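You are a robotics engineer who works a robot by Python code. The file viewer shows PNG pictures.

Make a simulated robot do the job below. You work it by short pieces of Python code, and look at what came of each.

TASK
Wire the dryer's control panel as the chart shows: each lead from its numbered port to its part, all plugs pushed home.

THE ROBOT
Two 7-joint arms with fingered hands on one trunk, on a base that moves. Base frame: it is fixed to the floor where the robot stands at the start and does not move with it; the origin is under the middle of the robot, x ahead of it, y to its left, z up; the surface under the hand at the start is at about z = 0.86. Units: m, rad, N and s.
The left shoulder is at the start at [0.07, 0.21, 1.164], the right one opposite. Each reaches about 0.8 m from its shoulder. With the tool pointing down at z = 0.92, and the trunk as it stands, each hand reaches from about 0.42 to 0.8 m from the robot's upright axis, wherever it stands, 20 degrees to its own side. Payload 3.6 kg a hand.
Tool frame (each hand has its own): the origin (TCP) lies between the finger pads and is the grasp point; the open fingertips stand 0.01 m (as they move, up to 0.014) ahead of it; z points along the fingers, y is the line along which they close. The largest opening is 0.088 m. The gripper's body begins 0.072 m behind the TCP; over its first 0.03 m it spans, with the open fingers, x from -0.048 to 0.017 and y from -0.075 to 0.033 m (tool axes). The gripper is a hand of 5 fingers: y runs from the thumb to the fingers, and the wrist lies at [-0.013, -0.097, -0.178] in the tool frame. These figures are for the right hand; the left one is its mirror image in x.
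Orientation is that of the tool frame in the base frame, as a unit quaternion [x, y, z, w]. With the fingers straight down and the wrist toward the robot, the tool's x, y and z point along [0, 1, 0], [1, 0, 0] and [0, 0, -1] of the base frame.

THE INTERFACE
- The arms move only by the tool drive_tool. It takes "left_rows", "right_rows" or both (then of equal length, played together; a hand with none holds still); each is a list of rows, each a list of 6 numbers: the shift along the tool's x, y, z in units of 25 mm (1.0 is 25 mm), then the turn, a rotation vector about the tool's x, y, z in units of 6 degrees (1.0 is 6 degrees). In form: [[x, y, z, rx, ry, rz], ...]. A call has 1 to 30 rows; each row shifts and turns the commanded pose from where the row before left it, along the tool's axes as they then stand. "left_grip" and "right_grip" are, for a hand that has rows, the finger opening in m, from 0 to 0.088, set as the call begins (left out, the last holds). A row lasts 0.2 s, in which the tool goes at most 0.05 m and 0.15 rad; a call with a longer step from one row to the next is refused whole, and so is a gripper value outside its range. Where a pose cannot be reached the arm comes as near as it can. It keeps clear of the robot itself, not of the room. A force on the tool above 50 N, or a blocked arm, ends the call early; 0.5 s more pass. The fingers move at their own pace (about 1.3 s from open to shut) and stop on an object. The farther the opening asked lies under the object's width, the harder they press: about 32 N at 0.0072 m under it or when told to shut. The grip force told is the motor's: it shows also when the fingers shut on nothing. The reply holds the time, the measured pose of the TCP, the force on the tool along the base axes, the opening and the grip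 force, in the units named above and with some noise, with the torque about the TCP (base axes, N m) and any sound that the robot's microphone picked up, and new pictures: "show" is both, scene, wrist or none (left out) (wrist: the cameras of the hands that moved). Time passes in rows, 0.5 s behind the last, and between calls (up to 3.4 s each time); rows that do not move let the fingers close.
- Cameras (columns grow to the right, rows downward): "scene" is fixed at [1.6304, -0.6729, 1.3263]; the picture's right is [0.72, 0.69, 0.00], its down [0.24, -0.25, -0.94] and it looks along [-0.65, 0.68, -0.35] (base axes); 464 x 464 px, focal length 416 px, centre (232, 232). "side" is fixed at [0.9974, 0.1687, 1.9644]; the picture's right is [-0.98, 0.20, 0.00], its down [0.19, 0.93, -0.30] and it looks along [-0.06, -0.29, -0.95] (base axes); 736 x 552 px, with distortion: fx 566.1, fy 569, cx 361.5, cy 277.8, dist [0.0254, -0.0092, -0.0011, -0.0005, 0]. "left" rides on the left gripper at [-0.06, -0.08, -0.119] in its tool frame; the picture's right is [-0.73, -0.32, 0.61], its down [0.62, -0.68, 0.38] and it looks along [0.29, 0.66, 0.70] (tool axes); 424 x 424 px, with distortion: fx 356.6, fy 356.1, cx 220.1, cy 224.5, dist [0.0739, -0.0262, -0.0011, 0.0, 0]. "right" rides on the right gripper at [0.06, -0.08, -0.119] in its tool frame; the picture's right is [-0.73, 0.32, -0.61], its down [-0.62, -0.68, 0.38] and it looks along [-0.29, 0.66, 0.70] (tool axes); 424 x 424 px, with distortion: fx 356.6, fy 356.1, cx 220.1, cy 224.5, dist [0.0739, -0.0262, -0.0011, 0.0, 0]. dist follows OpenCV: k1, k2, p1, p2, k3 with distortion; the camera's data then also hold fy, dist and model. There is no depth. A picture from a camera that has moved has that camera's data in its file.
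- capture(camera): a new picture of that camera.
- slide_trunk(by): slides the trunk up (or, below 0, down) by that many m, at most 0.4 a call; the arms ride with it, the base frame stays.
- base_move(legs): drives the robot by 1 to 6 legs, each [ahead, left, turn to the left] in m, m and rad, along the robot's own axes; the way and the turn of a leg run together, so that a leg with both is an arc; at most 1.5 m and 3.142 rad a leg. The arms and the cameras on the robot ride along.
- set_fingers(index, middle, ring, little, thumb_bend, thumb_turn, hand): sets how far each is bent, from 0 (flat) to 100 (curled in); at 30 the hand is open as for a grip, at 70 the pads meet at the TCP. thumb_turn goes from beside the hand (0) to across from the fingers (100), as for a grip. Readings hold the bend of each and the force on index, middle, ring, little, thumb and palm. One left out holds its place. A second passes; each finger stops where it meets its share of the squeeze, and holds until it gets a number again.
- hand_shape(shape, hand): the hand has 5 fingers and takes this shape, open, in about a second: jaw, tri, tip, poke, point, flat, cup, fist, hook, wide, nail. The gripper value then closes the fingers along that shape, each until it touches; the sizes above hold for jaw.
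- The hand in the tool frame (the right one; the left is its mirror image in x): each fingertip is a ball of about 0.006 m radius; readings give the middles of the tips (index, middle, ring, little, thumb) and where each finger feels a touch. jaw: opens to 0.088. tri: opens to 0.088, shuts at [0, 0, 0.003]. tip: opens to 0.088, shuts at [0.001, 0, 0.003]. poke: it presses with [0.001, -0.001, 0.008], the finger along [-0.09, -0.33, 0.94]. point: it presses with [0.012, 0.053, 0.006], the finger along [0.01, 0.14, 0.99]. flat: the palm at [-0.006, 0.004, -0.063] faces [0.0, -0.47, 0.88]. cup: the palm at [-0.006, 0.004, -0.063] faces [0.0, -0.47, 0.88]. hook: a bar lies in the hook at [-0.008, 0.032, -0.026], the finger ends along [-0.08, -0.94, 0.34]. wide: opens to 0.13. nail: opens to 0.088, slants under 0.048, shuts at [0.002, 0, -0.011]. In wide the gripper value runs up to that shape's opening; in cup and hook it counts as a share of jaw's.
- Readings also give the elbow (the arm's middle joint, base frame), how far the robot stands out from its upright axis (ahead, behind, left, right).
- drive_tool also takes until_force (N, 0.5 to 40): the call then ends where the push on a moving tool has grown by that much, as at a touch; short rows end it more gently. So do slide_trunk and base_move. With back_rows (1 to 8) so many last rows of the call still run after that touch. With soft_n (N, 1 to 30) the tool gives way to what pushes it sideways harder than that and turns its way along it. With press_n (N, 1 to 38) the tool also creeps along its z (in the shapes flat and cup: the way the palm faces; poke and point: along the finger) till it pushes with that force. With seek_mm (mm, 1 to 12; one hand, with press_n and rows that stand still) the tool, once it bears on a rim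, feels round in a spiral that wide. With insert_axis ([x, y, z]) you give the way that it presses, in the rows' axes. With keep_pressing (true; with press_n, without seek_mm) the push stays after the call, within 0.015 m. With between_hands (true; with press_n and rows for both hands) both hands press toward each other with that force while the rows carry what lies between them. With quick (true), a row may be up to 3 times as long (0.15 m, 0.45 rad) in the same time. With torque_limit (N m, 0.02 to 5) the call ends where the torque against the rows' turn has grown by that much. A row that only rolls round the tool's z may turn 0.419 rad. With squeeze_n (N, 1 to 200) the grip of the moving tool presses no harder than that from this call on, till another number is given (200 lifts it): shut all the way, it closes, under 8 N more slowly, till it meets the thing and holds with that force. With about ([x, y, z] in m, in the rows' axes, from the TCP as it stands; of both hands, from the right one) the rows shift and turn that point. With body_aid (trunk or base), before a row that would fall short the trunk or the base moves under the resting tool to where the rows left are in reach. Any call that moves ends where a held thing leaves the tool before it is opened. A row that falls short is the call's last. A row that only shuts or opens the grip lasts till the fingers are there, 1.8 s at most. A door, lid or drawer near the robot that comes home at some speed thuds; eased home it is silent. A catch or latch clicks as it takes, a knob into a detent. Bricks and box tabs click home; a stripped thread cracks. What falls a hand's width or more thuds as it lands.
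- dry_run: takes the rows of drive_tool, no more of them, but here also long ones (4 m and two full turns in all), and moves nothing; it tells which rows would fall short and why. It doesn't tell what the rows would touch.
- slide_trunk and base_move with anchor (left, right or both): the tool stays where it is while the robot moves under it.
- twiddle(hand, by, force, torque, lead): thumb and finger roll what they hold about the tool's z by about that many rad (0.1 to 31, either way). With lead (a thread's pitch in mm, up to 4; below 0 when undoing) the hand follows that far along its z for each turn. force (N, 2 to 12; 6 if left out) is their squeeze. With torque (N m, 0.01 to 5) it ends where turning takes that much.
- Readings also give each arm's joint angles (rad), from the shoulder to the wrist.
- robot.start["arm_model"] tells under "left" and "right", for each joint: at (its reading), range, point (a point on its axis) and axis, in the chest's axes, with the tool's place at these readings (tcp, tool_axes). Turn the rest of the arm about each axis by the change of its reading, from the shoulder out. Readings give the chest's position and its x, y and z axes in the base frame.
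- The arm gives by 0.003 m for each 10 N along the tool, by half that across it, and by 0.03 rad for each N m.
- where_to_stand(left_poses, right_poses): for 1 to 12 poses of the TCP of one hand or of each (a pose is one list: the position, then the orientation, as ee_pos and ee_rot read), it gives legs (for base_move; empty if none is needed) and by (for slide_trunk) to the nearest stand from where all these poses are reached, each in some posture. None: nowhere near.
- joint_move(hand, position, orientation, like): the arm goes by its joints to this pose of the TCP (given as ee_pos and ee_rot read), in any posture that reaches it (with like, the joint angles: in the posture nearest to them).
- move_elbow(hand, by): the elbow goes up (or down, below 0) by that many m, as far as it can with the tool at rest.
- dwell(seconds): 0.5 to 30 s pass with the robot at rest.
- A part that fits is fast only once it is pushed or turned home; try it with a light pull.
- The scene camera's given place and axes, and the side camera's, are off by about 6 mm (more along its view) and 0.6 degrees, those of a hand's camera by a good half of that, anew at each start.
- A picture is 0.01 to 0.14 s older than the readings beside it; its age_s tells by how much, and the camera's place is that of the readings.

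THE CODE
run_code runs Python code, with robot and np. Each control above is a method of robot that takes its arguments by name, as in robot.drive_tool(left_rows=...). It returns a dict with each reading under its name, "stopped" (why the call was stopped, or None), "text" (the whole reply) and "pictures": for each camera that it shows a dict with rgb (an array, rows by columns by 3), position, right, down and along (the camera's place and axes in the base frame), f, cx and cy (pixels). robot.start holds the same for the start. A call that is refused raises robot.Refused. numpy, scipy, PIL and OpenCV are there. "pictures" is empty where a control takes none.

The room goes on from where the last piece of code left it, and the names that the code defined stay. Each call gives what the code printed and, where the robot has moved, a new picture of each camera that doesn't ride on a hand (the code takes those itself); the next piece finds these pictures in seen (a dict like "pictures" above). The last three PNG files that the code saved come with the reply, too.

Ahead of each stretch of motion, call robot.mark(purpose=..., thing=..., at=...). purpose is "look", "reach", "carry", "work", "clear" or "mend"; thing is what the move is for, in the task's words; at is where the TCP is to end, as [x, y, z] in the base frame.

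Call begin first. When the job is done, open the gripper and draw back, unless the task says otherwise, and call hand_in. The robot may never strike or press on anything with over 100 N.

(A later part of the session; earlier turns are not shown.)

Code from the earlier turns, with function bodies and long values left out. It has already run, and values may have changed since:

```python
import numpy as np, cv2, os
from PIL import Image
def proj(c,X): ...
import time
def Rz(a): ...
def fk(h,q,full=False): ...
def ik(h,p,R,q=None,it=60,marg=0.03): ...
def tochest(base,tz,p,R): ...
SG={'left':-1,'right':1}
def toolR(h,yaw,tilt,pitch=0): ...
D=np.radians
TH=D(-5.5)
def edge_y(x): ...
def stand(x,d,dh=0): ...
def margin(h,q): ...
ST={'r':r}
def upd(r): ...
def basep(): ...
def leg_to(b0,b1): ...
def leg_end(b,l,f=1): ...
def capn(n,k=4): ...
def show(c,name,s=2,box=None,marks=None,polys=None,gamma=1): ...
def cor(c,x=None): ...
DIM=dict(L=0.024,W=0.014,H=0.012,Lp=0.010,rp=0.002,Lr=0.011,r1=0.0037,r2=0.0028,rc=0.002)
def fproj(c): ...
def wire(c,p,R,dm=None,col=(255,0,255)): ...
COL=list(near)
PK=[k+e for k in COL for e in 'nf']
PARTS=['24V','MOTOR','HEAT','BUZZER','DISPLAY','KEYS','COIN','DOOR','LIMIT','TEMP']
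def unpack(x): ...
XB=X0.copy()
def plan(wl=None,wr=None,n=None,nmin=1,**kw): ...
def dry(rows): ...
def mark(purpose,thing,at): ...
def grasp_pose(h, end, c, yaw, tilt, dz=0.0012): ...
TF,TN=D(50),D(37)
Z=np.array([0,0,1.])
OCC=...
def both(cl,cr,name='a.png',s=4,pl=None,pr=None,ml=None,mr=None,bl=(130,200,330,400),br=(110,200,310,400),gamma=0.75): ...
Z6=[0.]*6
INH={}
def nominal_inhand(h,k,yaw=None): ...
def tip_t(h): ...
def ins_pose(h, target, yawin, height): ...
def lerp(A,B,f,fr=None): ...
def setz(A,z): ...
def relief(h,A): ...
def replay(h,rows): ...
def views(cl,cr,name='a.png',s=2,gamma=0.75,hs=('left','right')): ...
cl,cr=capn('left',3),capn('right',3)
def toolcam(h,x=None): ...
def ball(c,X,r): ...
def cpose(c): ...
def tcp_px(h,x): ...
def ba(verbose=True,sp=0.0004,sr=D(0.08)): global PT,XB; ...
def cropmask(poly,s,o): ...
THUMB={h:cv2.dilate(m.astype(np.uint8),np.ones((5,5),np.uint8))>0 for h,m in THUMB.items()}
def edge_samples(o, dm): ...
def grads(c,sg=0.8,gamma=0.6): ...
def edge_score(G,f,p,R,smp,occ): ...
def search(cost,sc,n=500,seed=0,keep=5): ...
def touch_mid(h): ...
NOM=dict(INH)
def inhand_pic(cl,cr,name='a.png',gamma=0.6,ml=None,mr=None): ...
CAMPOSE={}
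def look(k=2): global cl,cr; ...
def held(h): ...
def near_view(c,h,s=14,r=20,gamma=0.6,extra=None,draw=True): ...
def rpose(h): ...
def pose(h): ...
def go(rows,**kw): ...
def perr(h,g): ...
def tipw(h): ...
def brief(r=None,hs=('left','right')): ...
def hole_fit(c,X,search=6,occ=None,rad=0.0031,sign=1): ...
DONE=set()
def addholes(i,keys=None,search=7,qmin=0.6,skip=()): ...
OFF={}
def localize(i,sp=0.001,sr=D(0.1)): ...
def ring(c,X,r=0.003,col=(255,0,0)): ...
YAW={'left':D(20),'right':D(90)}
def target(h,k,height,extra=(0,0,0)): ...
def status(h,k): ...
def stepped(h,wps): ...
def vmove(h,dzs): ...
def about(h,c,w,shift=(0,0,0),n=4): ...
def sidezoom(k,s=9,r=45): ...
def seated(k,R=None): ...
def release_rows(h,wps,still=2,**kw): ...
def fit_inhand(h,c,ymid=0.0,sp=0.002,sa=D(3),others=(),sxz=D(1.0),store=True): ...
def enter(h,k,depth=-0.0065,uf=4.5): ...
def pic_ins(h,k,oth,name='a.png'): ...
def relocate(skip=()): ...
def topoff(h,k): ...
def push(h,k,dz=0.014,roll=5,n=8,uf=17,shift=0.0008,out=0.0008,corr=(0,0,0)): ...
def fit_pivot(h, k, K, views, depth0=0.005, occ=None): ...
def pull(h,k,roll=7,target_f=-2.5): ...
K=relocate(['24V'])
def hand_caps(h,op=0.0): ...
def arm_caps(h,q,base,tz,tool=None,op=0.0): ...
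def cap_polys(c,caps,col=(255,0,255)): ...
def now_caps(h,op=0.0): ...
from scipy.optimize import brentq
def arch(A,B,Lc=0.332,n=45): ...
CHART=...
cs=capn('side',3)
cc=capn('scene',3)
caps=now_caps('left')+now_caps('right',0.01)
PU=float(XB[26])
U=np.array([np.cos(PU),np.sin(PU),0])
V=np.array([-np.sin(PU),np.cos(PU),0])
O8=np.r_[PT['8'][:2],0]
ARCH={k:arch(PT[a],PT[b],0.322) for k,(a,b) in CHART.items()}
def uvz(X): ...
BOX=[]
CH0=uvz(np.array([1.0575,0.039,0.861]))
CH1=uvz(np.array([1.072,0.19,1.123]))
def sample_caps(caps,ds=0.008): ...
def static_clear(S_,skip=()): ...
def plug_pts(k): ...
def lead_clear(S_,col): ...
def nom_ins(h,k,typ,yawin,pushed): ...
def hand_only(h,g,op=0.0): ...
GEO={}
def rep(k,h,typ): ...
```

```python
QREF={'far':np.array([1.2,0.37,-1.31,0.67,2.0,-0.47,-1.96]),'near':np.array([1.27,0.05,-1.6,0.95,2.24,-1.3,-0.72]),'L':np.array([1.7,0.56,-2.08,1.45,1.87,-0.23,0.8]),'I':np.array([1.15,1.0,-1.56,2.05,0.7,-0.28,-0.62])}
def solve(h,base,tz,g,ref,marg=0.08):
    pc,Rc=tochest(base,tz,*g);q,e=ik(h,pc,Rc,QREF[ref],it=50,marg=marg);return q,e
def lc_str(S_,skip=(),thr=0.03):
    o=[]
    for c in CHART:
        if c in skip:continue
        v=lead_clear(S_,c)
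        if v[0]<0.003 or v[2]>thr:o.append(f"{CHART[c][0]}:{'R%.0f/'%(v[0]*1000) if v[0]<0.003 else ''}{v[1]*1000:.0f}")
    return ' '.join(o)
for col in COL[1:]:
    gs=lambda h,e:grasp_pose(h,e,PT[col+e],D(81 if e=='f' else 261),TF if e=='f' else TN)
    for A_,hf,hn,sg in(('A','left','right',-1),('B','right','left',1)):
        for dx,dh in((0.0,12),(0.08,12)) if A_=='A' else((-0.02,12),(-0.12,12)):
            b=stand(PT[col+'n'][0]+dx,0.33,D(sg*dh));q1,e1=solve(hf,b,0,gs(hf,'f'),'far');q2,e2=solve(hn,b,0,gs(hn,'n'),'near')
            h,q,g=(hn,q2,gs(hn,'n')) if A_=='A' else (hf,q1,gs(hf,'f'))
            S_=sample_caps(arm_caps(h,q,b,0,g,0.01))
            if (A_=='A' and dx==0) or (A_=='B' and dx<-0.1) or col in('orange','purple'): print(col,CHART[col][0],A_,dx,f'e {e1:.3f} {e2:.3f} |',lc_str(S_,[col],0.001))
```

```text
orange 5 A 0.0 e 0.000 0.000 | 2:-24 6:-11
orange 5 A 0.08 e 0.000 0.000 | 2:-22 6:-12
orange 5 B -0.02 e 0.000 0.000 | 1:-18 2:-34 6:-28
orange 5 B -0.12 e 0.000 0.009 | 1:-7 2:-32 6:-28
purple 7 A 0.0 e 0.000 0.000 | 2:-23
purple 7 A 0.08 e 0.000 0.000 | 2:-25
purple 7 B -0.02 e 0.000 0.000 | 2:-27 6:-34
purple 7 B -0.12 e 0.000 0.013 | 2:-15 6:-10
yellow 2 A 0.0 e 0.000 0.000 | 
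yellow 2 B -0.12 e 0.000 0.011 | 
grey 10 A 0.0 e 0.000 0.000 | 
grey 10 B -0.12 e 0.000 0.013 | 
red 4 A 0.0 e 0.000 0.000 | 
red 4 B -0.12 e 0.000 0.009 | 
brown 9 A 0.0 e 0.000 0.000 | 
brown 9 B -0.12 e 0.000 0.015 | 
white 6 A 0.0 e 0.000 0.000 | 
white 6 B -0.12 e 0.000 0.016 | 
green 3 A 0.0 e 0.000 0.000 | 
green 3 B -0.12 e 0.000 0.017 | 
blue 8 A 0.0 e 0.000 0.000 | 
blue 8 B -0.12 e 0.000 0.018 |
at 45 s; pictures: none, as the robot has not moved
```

```python
def ins_search(col,hL,kL,yL,yI,top=2,ds=(0.325,0.36),done=None,tz=0.0):
    hI='right' if hL=='left' else 'left';kI=[k for k in CHART[col] if k!=kL][0];out=[]
    gL=[nom_ins(hL,kL,'L',yL,p) for p in(0,1)];gI=[nom_ins(hI,kI,'I',yI,p) for p in(0,1)];x0=(PT[kL][0]+PT[kI][0])/2
    for d in ds:
        for dx in(-0.16,-0.08,0,0.08,0.16):
            for dh in(0,15,30,42):
                b=stand(x0+dx,d,D(dh)*SG[hL]);qs=[];ok=True
                for h,gg,ref in((hL,gL,'L'),(hI,gI,'I')):
                    for g in gg:
                        q,e=solve(h,b,tz,g,ref)
                        if e>0.001:ok=False;break
                        qs.append((h,q,g))
                    if not ok:break
                if not ok:continue
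                mg=min(min(np.delete(margin(h,q),3).min(),(q[3]-0.35)*0.8,margin(h,q)[3]) for h,q,g in qs)
                out.append((mg,d,dx,dh,b,qs))
    out.sort(key=lambda t:-t[0]);res=[]
    for mg,d,dx,dh,b,qs in out[:top]:
        SL=sample_caps(arm_caps(*qs[0][:2],b,tz,qs[0][2],0.006)+arm_caps(*qs[1][:2],b,tz,qs[1][2]));SI=sample_caps(arm_caps(*qs[2][:2],b,tz,qs[2][2],0.006)+arm_caps(*qs[3][:2],b,tz,qs[3][2]))
        hh=(np.linalg.norm(SL[0][:,None]-SI[0][None],axis=2)-SL[1][:,None]-SI[1][None]).min()
        sL=static_clear(SL,(kL if kL in PARTS else 'board',));sI=static_clear(SI,(kI if kI in PARTS else 'board',))
        print(f'{col} {hL[0]}L {kL} {yL}, {hI[0]}I {kI} {yI}: n{len(out)} mg {mg:.2f} d{d} dx{dx} dh{dh} hands {hh*1000:.0f} st {sL[0]*1000:.0f}{sL[1]} {sI[0]*1000:.0f}{sI[1]} | L',lc_str(SL,[col],0.001),'| I',lc_str(SI,[col],0.001))
    if not out:print(col,hL,kL,yL,yI,'none')
    return out
t=time.time()
for a in[('blue','left','MOTOR',55,90),('blue','left','MOTOR',45,85),('red','left','HEAT',55,90),('red','left','HEAT',45,90),('purple','left','BUZZER',55,90),('green','left','DISPLAY',50,90),('grey','left','KEYS',50,90),('orange','left','TEMP',45,90),('orange','left','5',30,90),('brown','left','LIMIT',45,90),('brown','left','9',30,90),
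 ('yellow','left','COIN',0,90),('white','left','DOOR',10,90),('purple','right','BUZZER',50,90),('green','right','DISPLAY',20,90),('grey','right','KEYS',20,90),('orange','right','TEMP',0,90),('brown','right','LIMIT',0,90)]:
    ins_search(*a,top=1)
print(time.time()-t)
```

```text
blue lL MOTOR 55, rI 8 90: n21 mg 0.42 d0.325 dx-0.16 dh30 hands 189 st 1124V 22plate | L  | I 
blue lL MOTOR 45, rI 8 85: n28 mg 0.45 d0.325 dx-0.16 dh30 hands 186 st 1224V 22plate | L 1:-0 | I 
red lL HEAT 55, rI 4 90: n23 mg 0.44 d0.325 dx-0.16 dh30 hands 127 st 17MOTOR 22plate | L 1:-4 | I 9:-16 10:R-4/-8
red lL HEAT 45, rI 4 90: n29 mg 0.52 d0.325 dx-0.16 dh30 hands 125 st 18MOTOR 22plate | L 1:-10 8:-0 | I 9:-16 10:R-4/-8
purple lL BUZZER 55, rI 7 90: n24 mg 0.46 d0.325 dx-0.16 dh30 hands 149 st 8HEAT 22plate | L 1:-18 8:-2 | I 
green lL DISPLAY 50, rI 3 90: n20 mg 0.62 d0.325 dx-0.16 dh30 hands 92 st 17BUZZER 22plate | L 1:-22 4:-3 7:3 8:-5 | I 8:-16 9:R-4/-8
grey lL KEYS 50, rI 10 90: n23 mg 0.51 d0.36 dx-0.16 dh30 hands 138 st 17DISPLAY 22plate | L 1:-26 2:-13 3:-9 4:-30 6:-34 8:-21 | I 
orange lL TEMP 45, rI 5 90: n28 mg 0.65 d0.36 dx-0.16 dh30 hands 24 st 19KEYS 22plate | L 2:-8 3:-33 4:-31 6:-15 7:-27 8:-17 | I 10:-15
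orange lL 5 30, rI TEMP 90: n29 mg 0.57 d0.36 dx0 dh15 hands 53 st 23plate 25LIMIT | L 1:1 2:-33 3:-15 4:-5 6:-27 7:-14 8:-18 | I 9:-10
brown lL LIMIT 45, rI 9 90: n25 mg 0.45 d0.36 dx0 dh15 hands 14 st 12TEMP 22plate | L 4:0 5:-4 7:0 8:-7 10:-15 | I 
brown lL 9 30, rI LIMIT 90: n30 mg 0.29 d0.36 dx0.16 dh0 hands 99 st 23plate 29TEMP | L 3:R-4/-5 6:-8 7:-15 8:-10 | I 
yellow lL COIN 0, rI 2 90: n9 mg 0.23 d0.325 dx0.16 dh15 hands 99 st 28DOOR 22plate | L  | I 7:-14 8:R-4/-8
white lL DOOR 10, rI 6 90: n23 mg 0.30 d0.36 dx0.16 dh0 hands 98 st 2224V 22plate | L  | I 
purple rL BUZZER 50, lI 7 90: n28 mg 0.45 d0.325 dx0.16 dh30 hands 172 st 17DISPLAY 22plate | L 3:2 10:-2 | I 
green rL DISPLAY 20, lI 3 90: n33 mg 0.60 d0.36 dx0 dh15 hands 139 st 11KEYS 22plate | L 5:-2 10:-14 | I 7:R-4/-8 8:-15
grey rL KEYS 20, lI 10 90: n33 mg 0.48 d0.36 dx-0.08 dh15 hands 173 st 27plate 22plate | L  | I 
orange rL TEMP 0, lI 5 90: n13 mg 0.19 d0.325 dx-0.16 dh30 hands 65 st 30LIMIT 22plate | L  | I 9:R-4/-10 10:-16
brown rL LIMIT 0, lI 9 90: n6 mg 0.17 d0.325 dx-0.16 dh15 hands 100 st 19TEMP 22plate | L  | I 
22.22534155845642
at 45 s; pictures: none, as the robot has not moved
```

```python
WIRED=['black'];DONE.add('24V')
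def follow(h,poses,base,tz,q):
    qs=[];es=[]
    for g in poses:
        pc,Rc=tochest(base,tz,*g);q,e=ik(h,pc,Rc,q,it=25,marg=0.01);qs.append(q);es.append(e)
    return qs,es
def check(rows=None,paths=None,bases=None,skip=(),own=(),op=0.008,q0=None,quiet=False,first=0):
    b,tz=basep();paths=paths or {h:replay(h,rows) for h in('left','right') if h+'_rows' in rows};n=len(next(iter(paths.values())));SS={};out=[];qe={}
    for h in('left','right'):
        ps=paths.get(h) or [pose(h)]*n;q=np.array(ST['r'][h+'_joint angles']) if q0 is None else q0[h];SS[h]=[];es=[]
        for i,g in enumerate(ps):
            bb=b if bases is None else bases[i];qq,e=follow(h,[g],bb,tz,q);q=qq[0];es+=e;SS[h].append(sample_caps(arm_caps(h,q,bb,tz,g,op),0.012))
        qe[h]=q
        if h not in paths:continue
        st=min((static_clear(S_,own)+(i,) for i,S_ in enumerate(SS[h]) if i>=first),key=lambda t:t[0]);s=f'{h}: ik {max(es)*1000:.0f} static {st[0]*1000:.0f} {st[1]}/{st[2]}@{st[3]}'
        for c in WIRED:
            if c in skip:continue
            v=[lead_clear(S_,c) for S_ in SS[h][first:]];i=int(np.argmin([x[1] for x in v]));j=int(np.argmin([x[0] for x in v]))
            if v[i][1]<0.012:s+=f' | arch{CHART[c][0]} {v[i][1]*1000:.0f}@{i+first}'
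            if v[j][0]<0.008:s+=f' | PLUG{CHART[c][0]} {v[j][0]*1000:.0f}@{j+first}'
        out.append(s)
    hh=[(np.linalg.norm(a[0][:,None]-c[0][None],axis=2)-a[1][:,None]-c[1][None]).min() for a,c in zip(SS['left'],SS['right'])]
    if not quiet: print('\n'.join(out),f'\nhands {min(hh)*1000:.0f}@{int(np.argmin(hh))}')
    return qe
BACK=0.0035
PYAW={k:D(81 if k[-1]=='f' else 261) for k in PK}
def plugpose(k): return PT[k],Rz(PYAW[k])
def grasp(h,k,side=0.0,up=0.0):
    e=k[-1];p,R=grasp_pose(h,e,np.r_[PT[k][:2],0.8692],PYAW[k],TF if e=='f' else TN,dz=0.0018 if e=='f' else 0.0026)
    return p+U*side+Z*up,R
def lean(h):
    l=-pose(h)[1][:,2].copy();l[2]=0;return l/np.linalg.norm(l)
gl=grasp('left','orangef',0.0012,0.025);gr=grasp('right','orangen',0.0012,0.025)
A,B=pose('left'),pose('right')
wl=[(A[0]+lean('left')*0.035+Z*0.02,A[1]),setz(lerp(A,gl,0.75,0.6),0.96),gl]
wr=[setz(lerp(B,gr,0.55,0.25),0.975),setz(lerp(B,gr,0.95,0.85),0.94),gr]
rows=plan(wl,wr);rows['left_rows']=[Z6]*2+rows['left_rows'];rows['right_rows']=[Z6]*2+rows['right_rows']
check(rows,own=('24V',),first=3);dry(rows)
```

```text
left: ik 0 static 25 table/index@21
right: ik 0 static 26 table/thumb@21 
hands 116@16
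dry 22 rows: every row is in reach
left fingertips at the last pose, as now bent (base frame): [[0.785, 0.174, 0.898], [0.766, 0.142, 0.938], [0.765, 0.146, 0.953], [0.764, 0.15, 0.963], [0.768, 0.178, 0.902]]
right fingertips at the last pose, as now bent (base frame): [[0.7, -0.175, 0.897], [0.725, -0.146, 0.927], [0.73, -0.131, 0.924], [0.731, -0.12, 0.922], [0.733, -0.179, 0.898]]
at 45 s; pictures: scene, side
```

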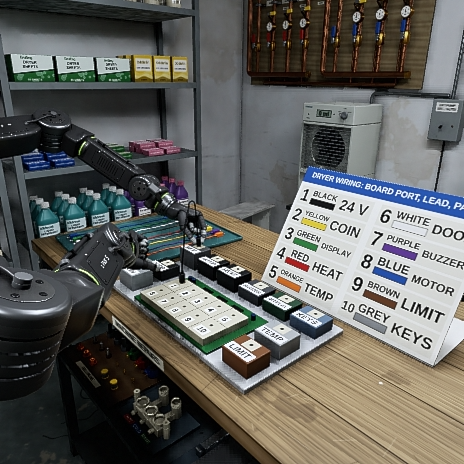

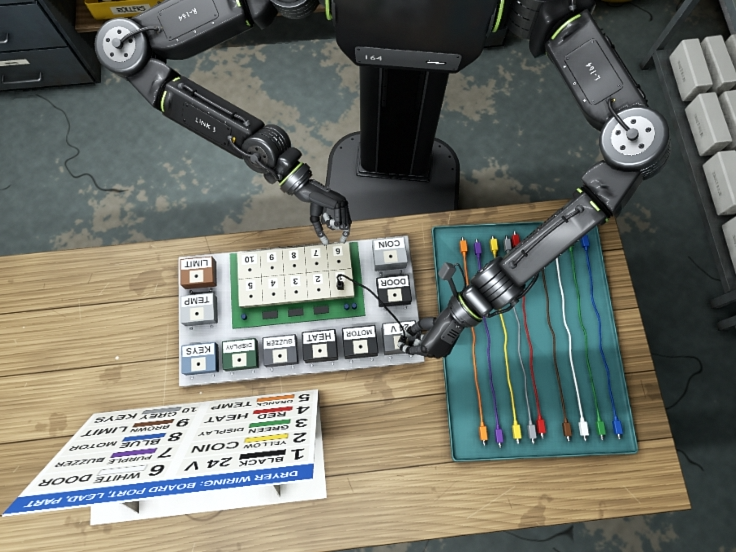

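```python
rows=plan(wl,wr);rows['left_rows']=[Z6]*2+rows['left_rows'];rows['right_rows']=[Z6]*2+rows['right_rows']
mark('reach','orange lead',gr[0])
r=go(rows,left_grip=0.022,right_grip=0.018);brief();INH.clear();perr('left',gl);perr('right',gr)
def fit_tray(h,k,nb=(),sp=0.0015,syaw=D(1.5),occ=None):
    c=cor(cl if h=='left' else cr);f=fproj(c);G=grads(c);occ=OCC[h] if occ is None else occ
    it=[(plugpose(j),edge_samples(plugpose(j)[1].T@(c['position']-PT[j]),DIM)) for j in[k]+list(nb)]
    sc=np.array([sp,sp,sp,syaw])
    def cost(x):
        return -sum((1 if i==0 else 0.5)*edge_score(G,f,p+x[:3],Rz(x[3])@R if i==0 else R,s,occ) for i,((p,R),s) in enumerate(it))+6*((x/sc)**2).sum()
    x,fv=search(cost,sc,n=400,keep=3);OFF[h]=-x[:3]
    print(h,k,'seen at mm',np.round(x[:3]*1000,1),'yaw',round(np.degrees(x[3]),1),'score',round(-fv))
    u,v=np.round(proj(c,PT[k])).astype(int);u=min(max(u,70),354);v=min(max(v,70),354)
    return show(c,None,5,(u-70,v-70,u+70,v+70),gamma=0.65,polys=sum([wire(c,p+x[:3],Rz(x[3])@R if i==0 else R) for i,((p,R),s) in enumerate(it)],[])),x
a,xa=fit_tray('left','orangef',['purplef']);b,xb=fit_tray('right','orangen',['purplen','yellown'])
Image.fromarray(np.hstack([a,b])).save('a.png')
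```

```text
t 51.9 stopped: None | base [ 0.734 -0.616  1.272] 0.005
  left F [0.4, -0.7, -0.2] T [0.02, -0.02, -0.02] open 0.0213 grip 0.0 ff [0.0, 0.0, 0.0, 0.0, 0.0, 0.1] q [ 1.23  0.48 -1.33  0.79  1.95 -0.49 -1.88]
  right F [-1.0, -0.4, -0.7] T [-0.03, -0.01, -0.02] open 0.0178 grip 0.1 ff [0.0, 0.1, 0.0, 0.0, 0.0, 0.1] q [ 1.29 -0.08 -1.56  0.9   2.22 -1.34 -0.68]
left err mm [ 0.9 -0.4  2.5] deg [0.12 0.06 0.17] read-cam [ 0.2  1.8 -1.1] elbow [0.5215, -0.1984, 1.0791]
right err mm [ 0.9  2.3 -0.1] deg [0.16 0.13 0.16] read-cam [-1.3 -0.   0.5] elbow [0.9931, -0.3148, 1.0848]
left orangef seen at mm [-1.6 -1.8  1.1] yaw 0.7 score 503
right orangen seen at mm [-0.5 -0.3 -0.1] yaw -0.4 score 603
at 52 s; pictures: scene, side, a.png
```

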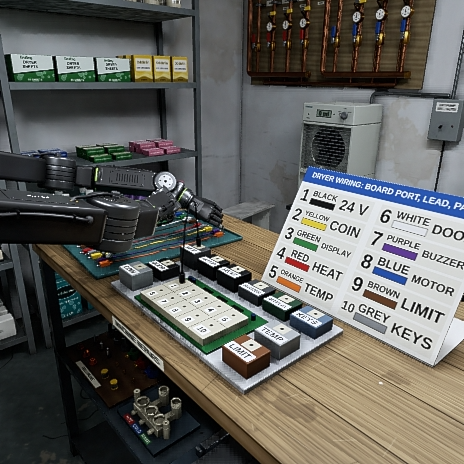

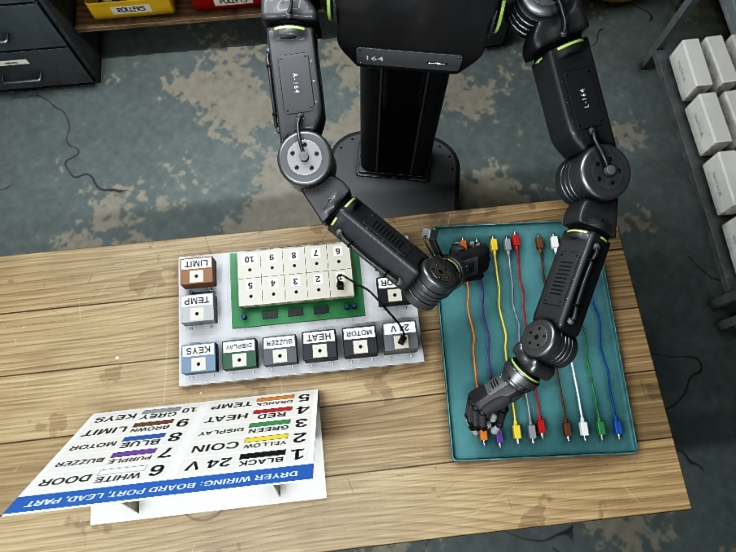

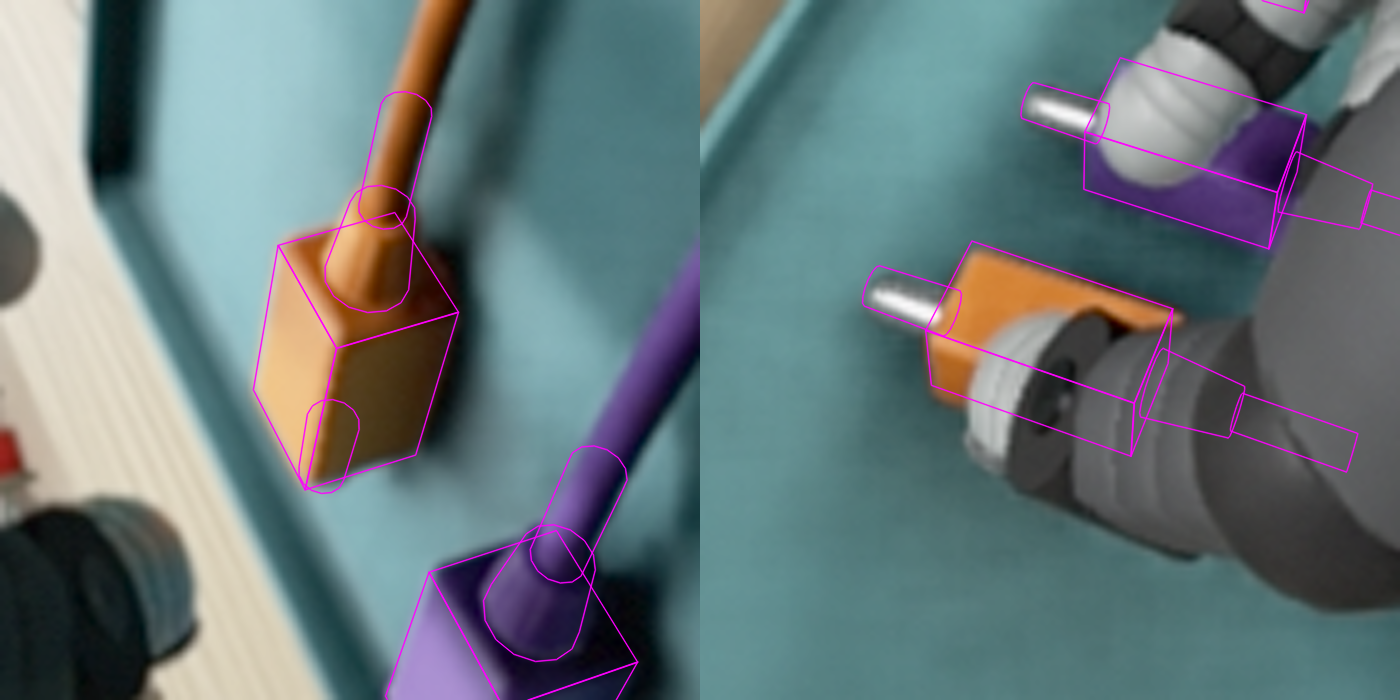

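```python
def perp(h,k,x):
    c=cor(cl if h=='left' else cr);v=PT[k]-c['position'];v/=np.linalg.norm(v);d=x[:3]-0.85*v*(x[:3]@v);OFF[h]=-d;print(h,'offset',np.round(d*1000,1));return d
def descend(ks,sides,grips={},uf=4):
    G={}
    for h in ks: p,R=grasp(h,ks[h],sides[h]);G[h]=(p-OFF[h],R)
    W={h:[(G[h][0]+Z*0.014,G[h][1]),G[h]] for h in G}
    r=go(plan(W.get('left'),W.get('right'),nmin=6),until_force=uf,**grips);brief()
    for h in G:perr(h,G[h])
    return r
def pinch(ks):
    r=go({h+'_rows':[Z6] for h in ks},**{h+'_grip':0.0 for h in ks});brief()
    for h,k in ks.items():
        p,R=pose(h);p=p+OFF[h];c,Rp=plugpose(k);pt=R.T@(np.r_[c[:2],0.8692]-p);Rt=R.T@Rp
        a=Rt[:,0].copy();a[1]=0;a/=np.linalg.norm(a);y=np.array([0,np.sign(Rt[1,1]),0]);Rt=np.c_[a,y,np.cross(a,y)]
        t=touch_mid(h);print(h,'plug was at y',round(pt[1]*1000,1),end='; ');pt[1]=t[1] if t is not None else 0
        INH[h]=(pt,Rt);NOM[h]=INH[h];print('in hand',np.round(pt*1000,1),'tilt',round(np.degrees(np.arctan2(a[0],a[2])),1))
    return r
perp('left','orangef',xa);perp('right','orangen',xb)
KS={'left':'orangef','right':'orangen'}
mark('reach','orange lead',grasp('right','orangen')[0])
r=descend(KS,{'left':0.0012,'right':0.0012},dict(left_grip=0.018))
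ok=r['stopped'] is None and all(abs(pose(h)[0][2]+OFF[h][2]-grasp(h,KS[h])[0][2])<0.002 for h in KS)
if ok: r=pinch(KS);inhand_pic(cl,cr)
else: both(cl,cr)
```

```text
left offset [-0.3 -0.1  0.3]
right offset [-0.4 -0.3  0.2]
t 54.3 stopped: None | base [ 0.734 -0.617  1.272] 0.005
  left F [-0.3, -0.7, -0.9] T [-0.02, -0.04, -0.03] open 0.0183 grip 0.0 ff [0.0, 0.0, 0.0, 0.1, 0.0, 0.1] q [ 1.17  0.43 -1.24  0.68  2.   -0.52 -2.03]
  right F [1.0, 1.0, 3.2] T [0.02, 0.05, 0.0] open 0.0172 grip 0.1 ff [3.2, 0.0, 0.0, 0.1, 0.6, 0.0] q [ 1.24 -0.1  -1.57  0.85  2.2  -1.33 -0.71]
   > right_touch: [[-0.0028, 0.0255, -0.0094], -, -, -, [-0.005, -0.0169, 0.0084]]
left err mm [ 0.9 -0.  -0.2] deg [ 0.08 -0.03 -0.34] read-cam [-0.6  1.6  0.5] elbow [0.5375, -0.1981, 1.0649]
right err mm [-1.2 -0.   0.1] deg [-0.32 -0.05 -0.37] read-cam [-0.6 -0.6  0.2] elbow [0.9868, -0.3224, 1.0729]
t 55.8 stopped: None | base [ 0.734 -0.616  1.272] 0.005
  left F [0.9, 0.9, 0.9] T [-0.02, -0.01, 0.01] open 0.0082 grip 32.0 ff [27.2, 0.0, 0.1, 0.0, 27.4, 0.0] q [ 1.17  0.43 -1.24  0.68  2.   -0.52 -2.03]
  right F [-0.7, 0.4, 2.3] T [-0.01, 0.01, 0.04] open 0.0047 grip 15.8 ff [20.1, 0.1, 0.0, 0.0, 21.7, 0.1] q [ 1.24 -0.1  -1.57  0.85  2.2  -1.33 -0.71]
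   > left_mean force: [-0.08, -0.19, 0.13]
   > left_touch: [[-0.0013, 0.0069, 0.0028], -, -, -, [0.0011, -0.0042, 0.0008]]
   > right_mean force: [-0.01, -0.13, 2.17]
   > right_touch: [[0.0007, 0.0057, 0.003], -, -, -, [0.0001, -0.0063, 0.0014]]
left plug was at y -2.1; in hand [0.4 1.4 6.2] tilt 39.9
right plug was at y -0.2; in hand [ 2.  -0.3  6.9] tilt 52.7
at 56 s; pictures: scene, side, a.png
```

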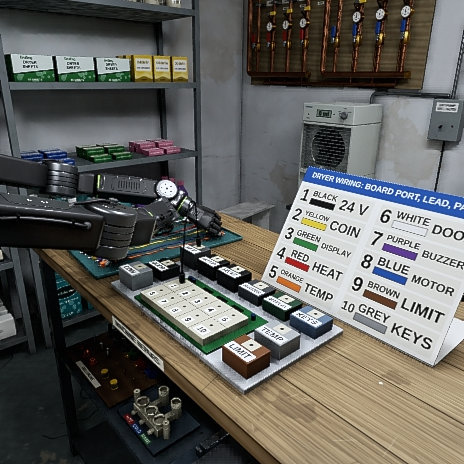

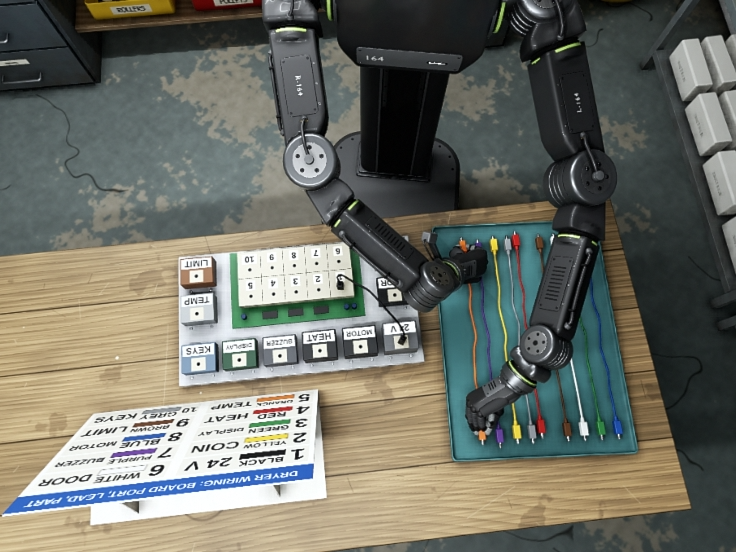

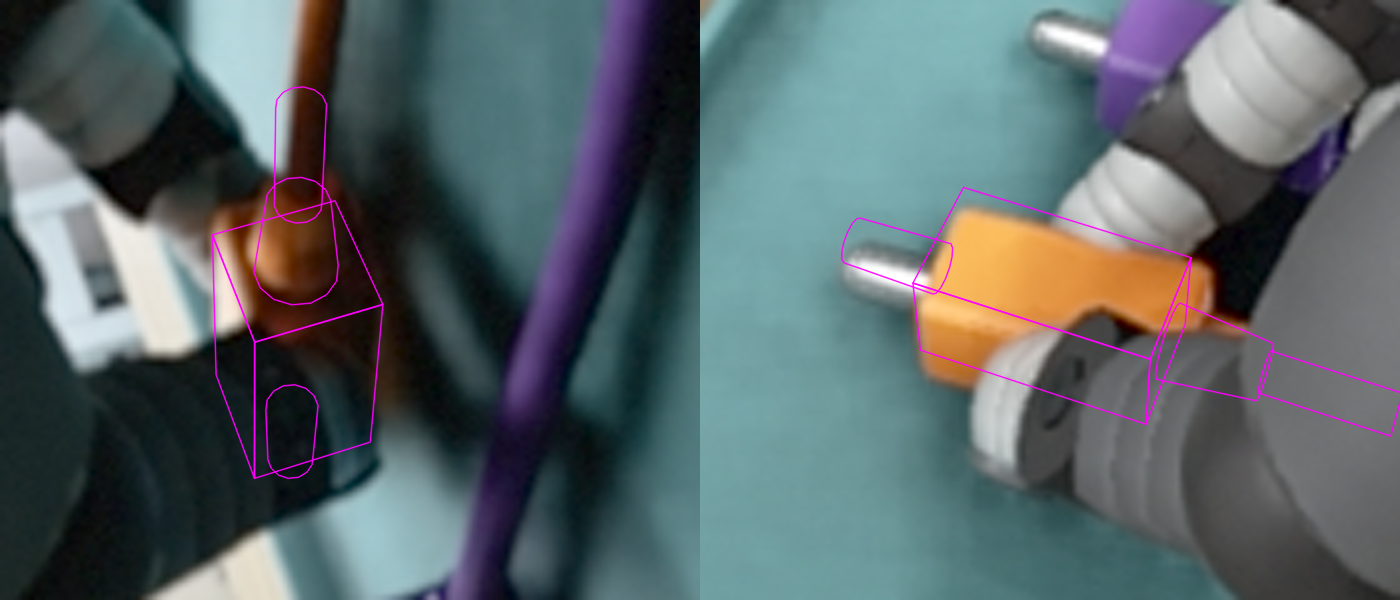

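```python
def ins_search(col,hL,kL,yL,yI,top=2,ds=(0.33,0.37),tz=0.0,dxs=(-0.16,-0.08,0,0.08,0.16),dhs=(-12,0,15,30)):
    hI='right' if hL=='left' else 'left';kI=[k for k in CHART[col] if k!=kL][0];out=[]
    gL=[nom_ins(hL,kL,'L',yL,p) for p in(0,1)];gI=[nom_ins(hI,kI,'I',yI,p) for p in(0,1)];x0=(PT[kL][0]+PT[kI][0])/2
    gL.append(setz(gL[0],1.10));gI.append(setz(gI[0],1.10))
    for d in ds:
        for dx in dxs:
            for dh in dhs:
                b=stand(x0+dx,d,D(dh)*SG[hL]);qs=[];ok=True
                for h,gg,ref in((hL,gL,'L'),(hI,gI,'I')):
                    for g in gg:
                        q,e=solve(h,b,tz,g,ref)
                        if e>0.001:ok=False;break
                        qs.append((h,q,g))
                    if not ok:break
                if not ok:continue
                mg=min(min(np.delete(margin(h,q),3).min(),(q[3]-0.35)*0.8,margin(h,q)[3]) for h,q,g in qs)
                out.append((min(mg,0.4)-0.15*np.linalg.norm(b[:2]-basep()[0][:2])-0.1*abs(b[2]-basep()[0][2]),mg,d,dx,dh,b,qs))
    out.sort(key=lambda t:-t[0]);res=[]
    for sc_,mg,d,dx,dh,b,qs in out[:top]:
        SL=sample_caps(arm_caps(*qs[0][:2],b,tz,qs[0][2],0.006)+arm_caps(*qs[1][:2],b,tz,qs[1][2]));SI=sample_caps(arm_caps(*qs[3][:2],b,tz,qs[3][2],0.006)+arm_caps(*qs[4][:2],b,tz,qs[4][2]))
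        hh=(np.linalg.norm(SL[0][:,None]-SI[0][None],axis=2)-SL[1][:,None]-SI[1][None]).min()
        sL=static_clear(SL,(kL if kL in PARTS else 'board',));sI=static_clear(SI,(kI if kI in PARTS else 'board',));sk=[c for c in CHART if c not in WIRED]
        print(f'{hL[0]}L {kL} {yL}, {hI[0]}I {kI} {yI}: n{len(out)} mg {mg:.2f} d{d} dx{dx} dh{dh} {np.round(b,3)} hands {hh*1000:.0f} st {sL[0]*1000:.0f}{sL[1]} {sI[0]*1000:.0f}{sI[1]} | L',lc_str(SL,sk,0.001),'| I',lc_str(SI,sk,0.001))
    if not out:print(col,hL,kL,yL,yI,'none')
    return [o[5] for o in out]
for yl in(0,15,30): bs=ins_search('orange','left','5',yl,90,top=3)
look(2);inhand_pic(cl,cr)
```

```text
lL 5 0, rI TEMP 90: n13 mg 0.19 d0.37 dx0.16 dh-12 [ 1.328 -0.705  1.684] hands 59 st 23plate 25LIMIT | L  | I 
lL 5 0, rI TEMP 90: n13 mg 0.10 d0.33 dx0.16 dh15 [ 1.332 -0.666  1.213] hands 59 st 23plate 25LIMIT | L  | I 
lL 5 0, rI TEMP 90: n13 mg 0.08 d0.33 dx0.08 dh15 [ 1.252 -0.658  1.213] hands 59 st 23plate 25LIMIT | L  | I 
lL 5 15, rI TEMP 90: n28 mg 0.37 d0.37 dx0.08 dh0 [ 1.248 -0.698  1.475] hands 56 st 23plate 25LIMIT | L  | I 
lL 5 15, rI TEMP 90: n28 mg 0.30 d0.37 dx0.16 dh0 [ 1.328 -0.705  1.475] hands 56 st 23plate 25LIMIT | L  | I 
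lL 5 15, rI TEMP 90: n28 mg 0.29 d0.37 dx0.08 dh-12 [ 1.248 -0.698  1.684] hands 56 st 23plate 25LIMIT | L  | I 
lL 5 30, rI TEMP 90: n35 mg 0.42 d0.37 dx-0.16 dh0 [ 1.008 -0.675  1.475] hands 53 st 23plate 25LIMIT | L 1:1 | I 
lL 5 30, rI TEMP 90: n35 mg 0.54 d0.37 dx0 dh15 [ 1.168 -0.69   1.213] hands 53 st 23plate 25LIMIT | L 1:1 | I 
lL 5 30, rI TEMP 90: n35 mg 0.40 d0.37 dx-0.08 dh0 [ 1.088 -0.682  1.475] hands 53 st 23plate 25LIMIT | L 1:0 | I
at 56 s; pictures: a.png
```

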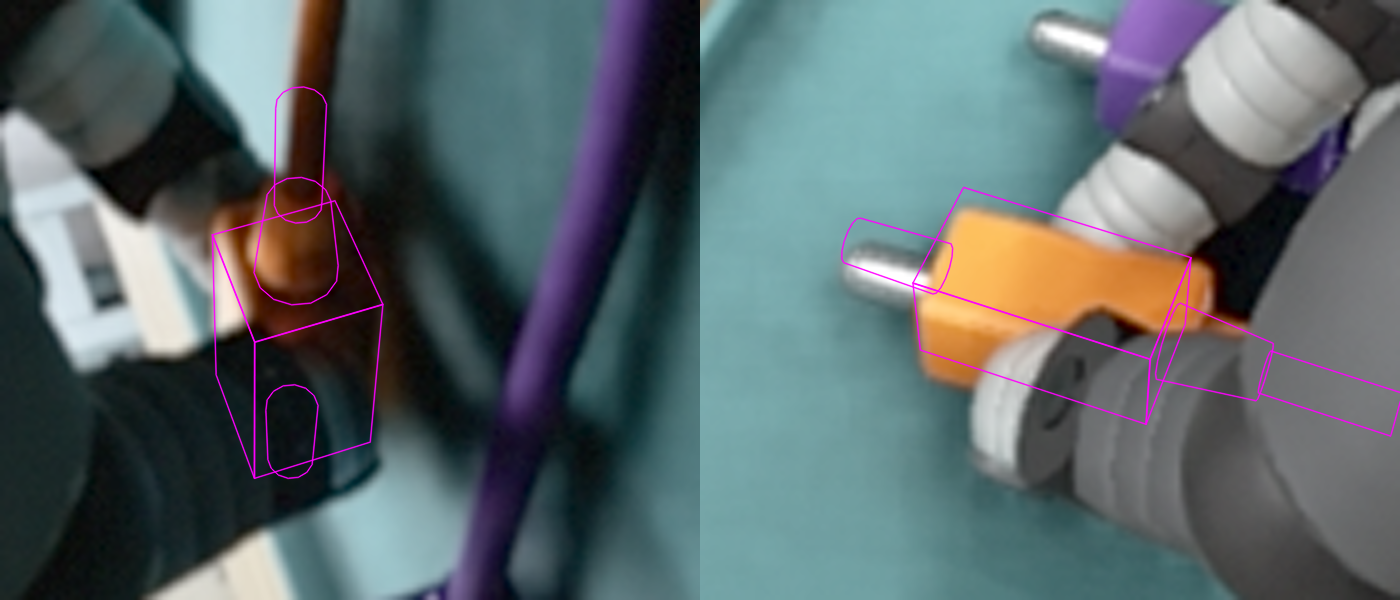

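```python
def rebase(g,b1,b0):
    Q=Rz(b0[2]-b1[2]);return np.r_[b0[:2],0]+Q@(g[0]-np.r_[b1[:2],0]),Q@g[1]
SOCK={}
def carry_plan(b1,zc=1.10,lift=0.04,mid=(0.45,0.5),zmid=None):
    b0=basep()[0];W={};HI={}
    for h in('left','right'):
        g=ins_pose(h,PT[SOCK[h]],YAW[h],0.008);HI[h]=setz(g,zc);t=rebase(HI[h],b1,b0);A=pose(h)
        W[h]=[setz(lerp(A,t,0.04,0.015),A[0][2]+lift),setz(lerp(A,t,*mid),zmid or zc-0.03),t]
    rows=plan(W['left'],W['right']);print('-- lift');q=check(rows,op=0,first=2)
    print('cord',np.round([np.linalg.norm(relief('left',a)-relief('right',b)) for a,b in zip(replay('left',rows),replay('right',rows))],3)[::2])
    leg=leg_to(b0,b1);bs=[leg_end(b0,leg,f) for f in np.linspace(0,1,12)]
    print('-- drive',np.round(leg,3),'least edge distance',round(min((edge_y(b[0])-b[1])*np.cos(TH) for b in bs),3));q=check(paths={h:[rebase(W[h][-1],b0,b) for b in bs] for h in W},bases=bs,op=0,q0=q)
    print('-- down');check(paths={h:[lerp(HI[h],ins_pose(h,PT[SOCK[h]],YAW[h],-0.01),f) for f in np.linspace(0,1,12)] for h in W},bases=[b1]*12,op=0,q0=q,own=tuple(SOCK.values())+('board',))
    dry(plan(*[W[h]+[rebase(ins_pose(h,PT[SOCK[h]],YAW[h],-0.01),b1,b0)] for h in('left','right')],v=0.045,w=0.14));return rows,leg
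def dry(rows):
    n=len(next(iter(rows.values())))
    if n>30: print('too many rows',n);return
    x=robot.dry_run(**rows);print('dry',n,'rows:',' / '.join(l for l in x['text'].split('\n') if 'fingertips' not in l));return x
SOCK.update(left='5',right='TEMP');YAW.update(left=D(22),right=D(90))
B1=stand((PT['5'][0]+PT['TEMP'][0])/2-0.08,0.37,0)
rows,leg=carry_plan(B1)
```

```text
-- lift
left: ik 0 static 61 table/thumb@2
right: ik 0 static 58 table/thumb@2 
hands 56@17
cord [0.323 0.292 0.252 0.214 0.179 0.139 0.107 0.094 0.103]
-- drive [ 0.005 -0.361  0.202] least edge distance 0.338
left: ik 0 static 181 24V/curl@0
right: ik 0 static 186 TEMP/index@11 
hands 56@6
-- down
left: ik 0 static 27 plate/thumb@11
right: ik 0 static 32 LIMIT/thumb@11 
hands 56@0
dry 21 rows: every row is in reach
at 56 s; pictures: scene, side
```

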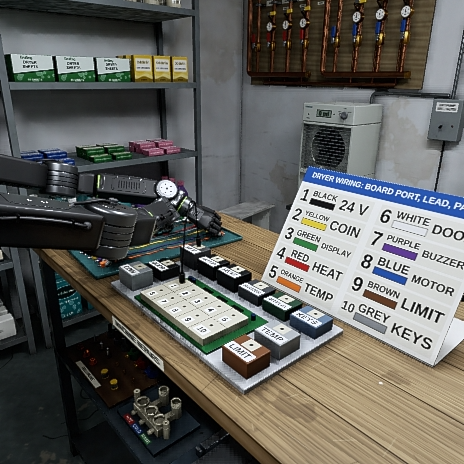

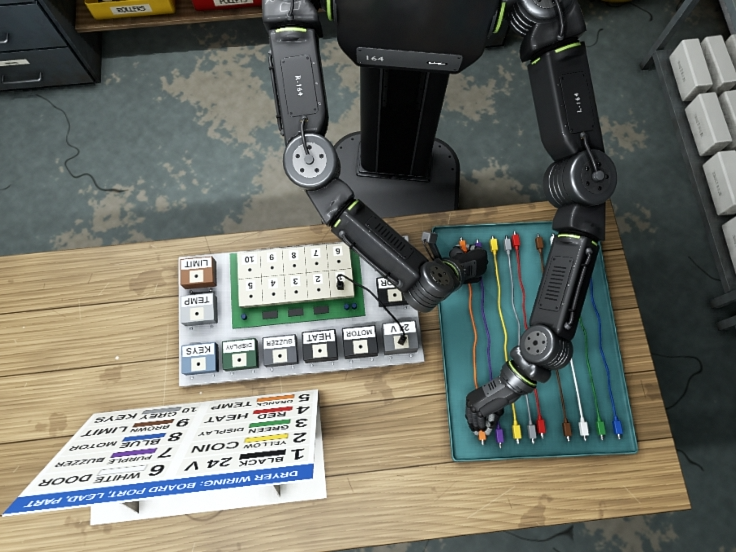

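```python
bs=ins_search('orange','left','5',15,118,top=3)
YAW.update(left=D(15),right=D(118));B1=bs[0]
rows,leg=carry_plan(B1)
```

```text
lL 5 15, rI TEMP 118: n29 mg 0.46 d0.37 dx0.16 dh0 [ 1.328 -0.705  1.475] hands 70 st 23plate 27LIMIT | L  | I 
lL 5 15, rI TEMP 118: n29 mg 0.39 d0.33 dx0.16 dh0 [ 1.332 -0.666  1.475] hands 70 st 23plate 27LIMIT | L  | I 
lL 5 15, rI TEMP 118: n29 mg 0.50 d0.37 dx0.08 dh-12 [ 1.248 -0.698  1.684] hands 70 st 23plate 27LIMIT | L  | I 
-- lift
left: ik 0 static 59 table/thumb@2
right: ik 0 static 56 table/thumb@2 
hands 69@7
cord [0.323 0.294 0.256 0.22  0.187 0.15  0.116 0.096 0.097 0.106]
-- drive [ 0.029 -0.602  0.202] least edge distance 0.338
left: ik 0 static 179 24V/index@4
right: ik 0 static 175 24V/thumb@2 
hands 75@10
-- down
left: ik 0 static 27 plate/thumb@11
right: ik 0 static 27 LIMIT/index@11 
hands 75@0
dry 22 rows: every row is in reach
at 56 s; pictures: scene, side
```

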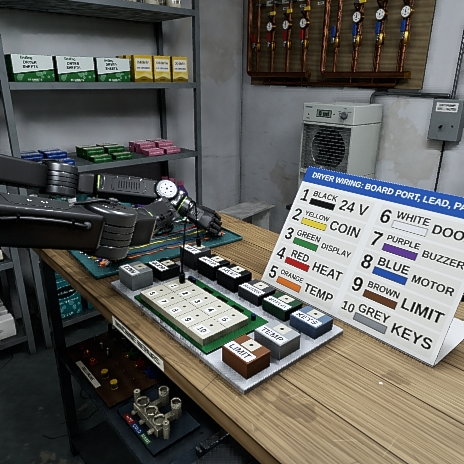

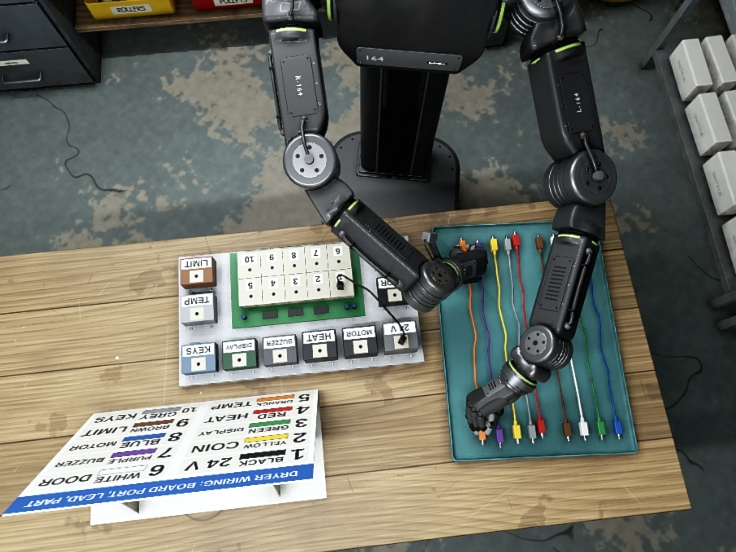

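```python
B1=stand((PT['5'][0]+PT['TEMP'][0])/2+0.04,0.37,0)
rows,leg=carry_plan(B1)
def drive(b1):
    r=upd(robot.base_move(legs=[leg_to(basep()[0],b1)]));look(1);look(2);brief();return r
def fit_inhand(h,c,ymid=None,sp=0.002,sa=D(3),others=(),sxz=D(1.2),store=True):
    if ymid is None:
        t=touch_mid(h);ymid=t[1] if t is not None else 0
    tc=toolcam(h);f=fproj(tc);G=grads(c);p0,R0=NOM[h];p0=np.r_[p0[0],ymid,p0[2]];smp=edge_samples((tc['position']-p0)@R0,DIM)
    sc=np.array([sp,0.0005,sp,sxz,sa,sxz]);piv=np.array([0,ymid,0.003]);pw,Rw=CAMPOSE[h];pw=pw+OFF.get(h,0)
    ex=[(grads(k),fproj(k),edge_samples((Rw.T@(k['position']-pw)-p0)@R0,DIM),occ) for k,occ in others]
    ray_=p0-tc['position'];ray_/=np.linalg.norm(ray_);rear=R0[:,0]@ray_>0.6
    def P_(x):
        Q=cv2.Rodrigues(x[3:])[0];return piv+Q@(p0-piv)+x[:3],Q@R0
    def cost(x):
        p,R=P_(x);s=edge_score(G,f,p,R,smp,THUMB[h])
        for G2,f2,s2,occ in ex: s+=0.7*edge_score(G2,f2,pw+Rw@p,Rw@R,s2,occ)
        return -s+6*((x/sc)**2).sum()+(6*(x[:3]@R0[:,0]/0.001)**2 if rear else 0)
    x,fv=search(cost,sc,n=500,keep=4);p,R=P_(x);tip=p+R[:,0]*(DIM['L']/2+DIM['Lp'])
    print(h,'dx mm',np.round(x[:3]*1000,1),'rot',np.round(np.degrees(x[3:]),1),'score',round(-fv),'mid',np.round(p*1000,1),'tip',np.round(tip*1000,1),'tilt',round(np.degrees(np.arctan2(R[0,0],R[2,0])),1))
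    if store:INH[h]=(p,R)
    return p,R
DIM.update(L=0.0225,W=0.0112,H=0.0112,rp=0.0022,Lp=0.0088)
mark('carry','orange lead',ins_pose('right',PT['TEMP'],YAW['right'],0.008)[0])
r=go(rows);brief()
if r['stopped'] is None and min(r['left_grip_force'],r['right_grip_force'])>8:
    r=drive(B1);OFF.update(left=np.zeros(3),right=np.zeros(3))
    fit_inhand('left',cl);fit_inhand('right',cr)
inhand_pic(cl,cr)
```

```text
-- lift
left: ik 0 static 59 table/thumb@2
right: ik 0 static 56 table/thumb@2 
hands 68@7
cord [0.323 0.294 0.256 0.22  0.186 0.15  0.116 0.096 0.097 0.106]
-- drive [ 0.017 -0.482  0.202] least edge distance 0.338
left: ik 0 static 179 24V/index@2
right: ik 0 static 176 24V/thumb@0 
hands 75@10
-- down
left: ik 0 static 27 plate/thumb@11
right: ik 0 static 27 LIMIT/index@11 
hands 75@0
dry 22 rows: every row is in reach
t 59.9 stopped: stopped in row 17 (left hand): the held thing left the tool; the commanded pose is now the measured one | base [ 0.735 -0.615  1.272] 0.002
  left F [-0.8, -0.1, 0.7] T [0.01, -0.03, -0.03] open 0.0 grip 12.1 ff [0.0, 0.0, 0.0, 0.0, 0.0, 0.1] q [ 1.82  0.94 -1.7   1.71  1.89 -0.74  0.39]
  right F [-1.1, -0.5, -0.9] T [-0.04, -0.01, 0.0] open 0.0056 grip 14.0 ff [14.1, 0.0, 0.0, 0.0, 14.1, 0.0] q [ 1.58  0.58 -1.35  1.78  1.77 -0.88 -1.06]
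   > right_touch: [[0.0008, 0.0049, 0.0033], -, -, -, [0.0013, -0.0076, 0.0016]]
   > heard: thud
   > stopped in row 17 (left hand): the held thing left the tool; the commanded pose is now the measured one
at 61 s; pictures: scene, side, a.png
```

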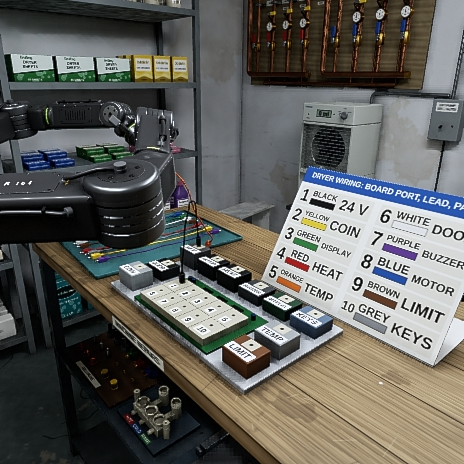

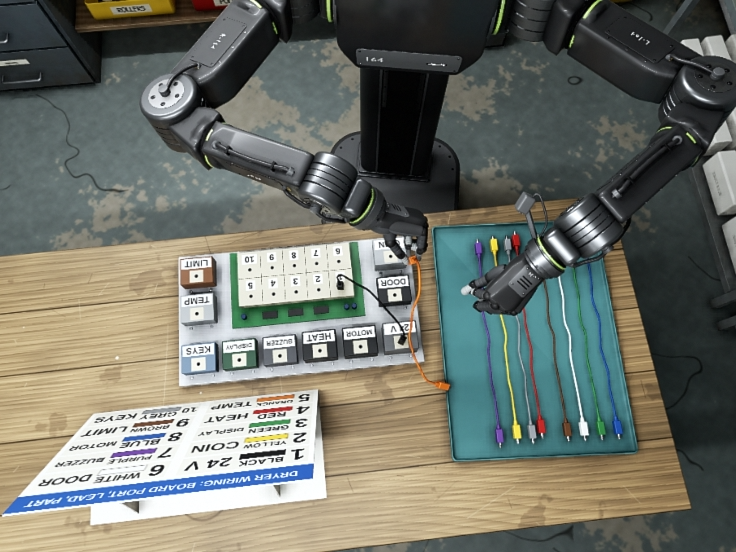

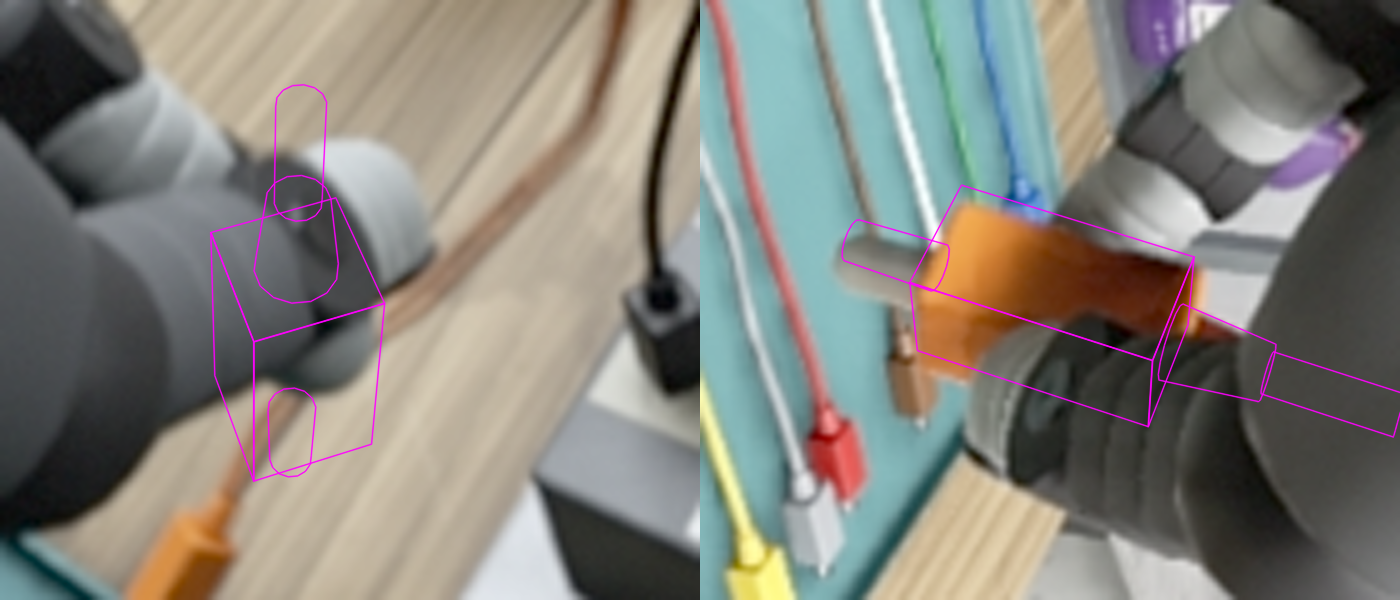

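```python
look(3);cs=capn('side',3);cc=capn('scene',3)
a=show(cs,None,5,(370,230,520,410),gamma=0.7);b=show(cc,None,9,(150,165,250,265),gamma=0.6)
Image.fromarray(np.hstack([a,b])).save('a.png');show(cl,'b.png',2.5,gamma=0.7)
print(pose('left')[0],pose('right')[0],ST['r']['left_fingertips'],ST['r']['left_bend'])
```

```text
[ 0.7777 -0.0336  1.0918] [ 0.8571 -0.1098  1.0921] [[-0.0022, 0.0019, 0.003], [0.0082, -0.0031, -0.0403], [0.0211, -0.0061, -0.0476], [0.0298, -0.0068, -0.0519], [-0.0113, 0.0041, -0.0006]] [70.0, 93.0, 95.0, 96.0, 84.0, 100.0]
at 61 s; pictures: a.png, b.png
```

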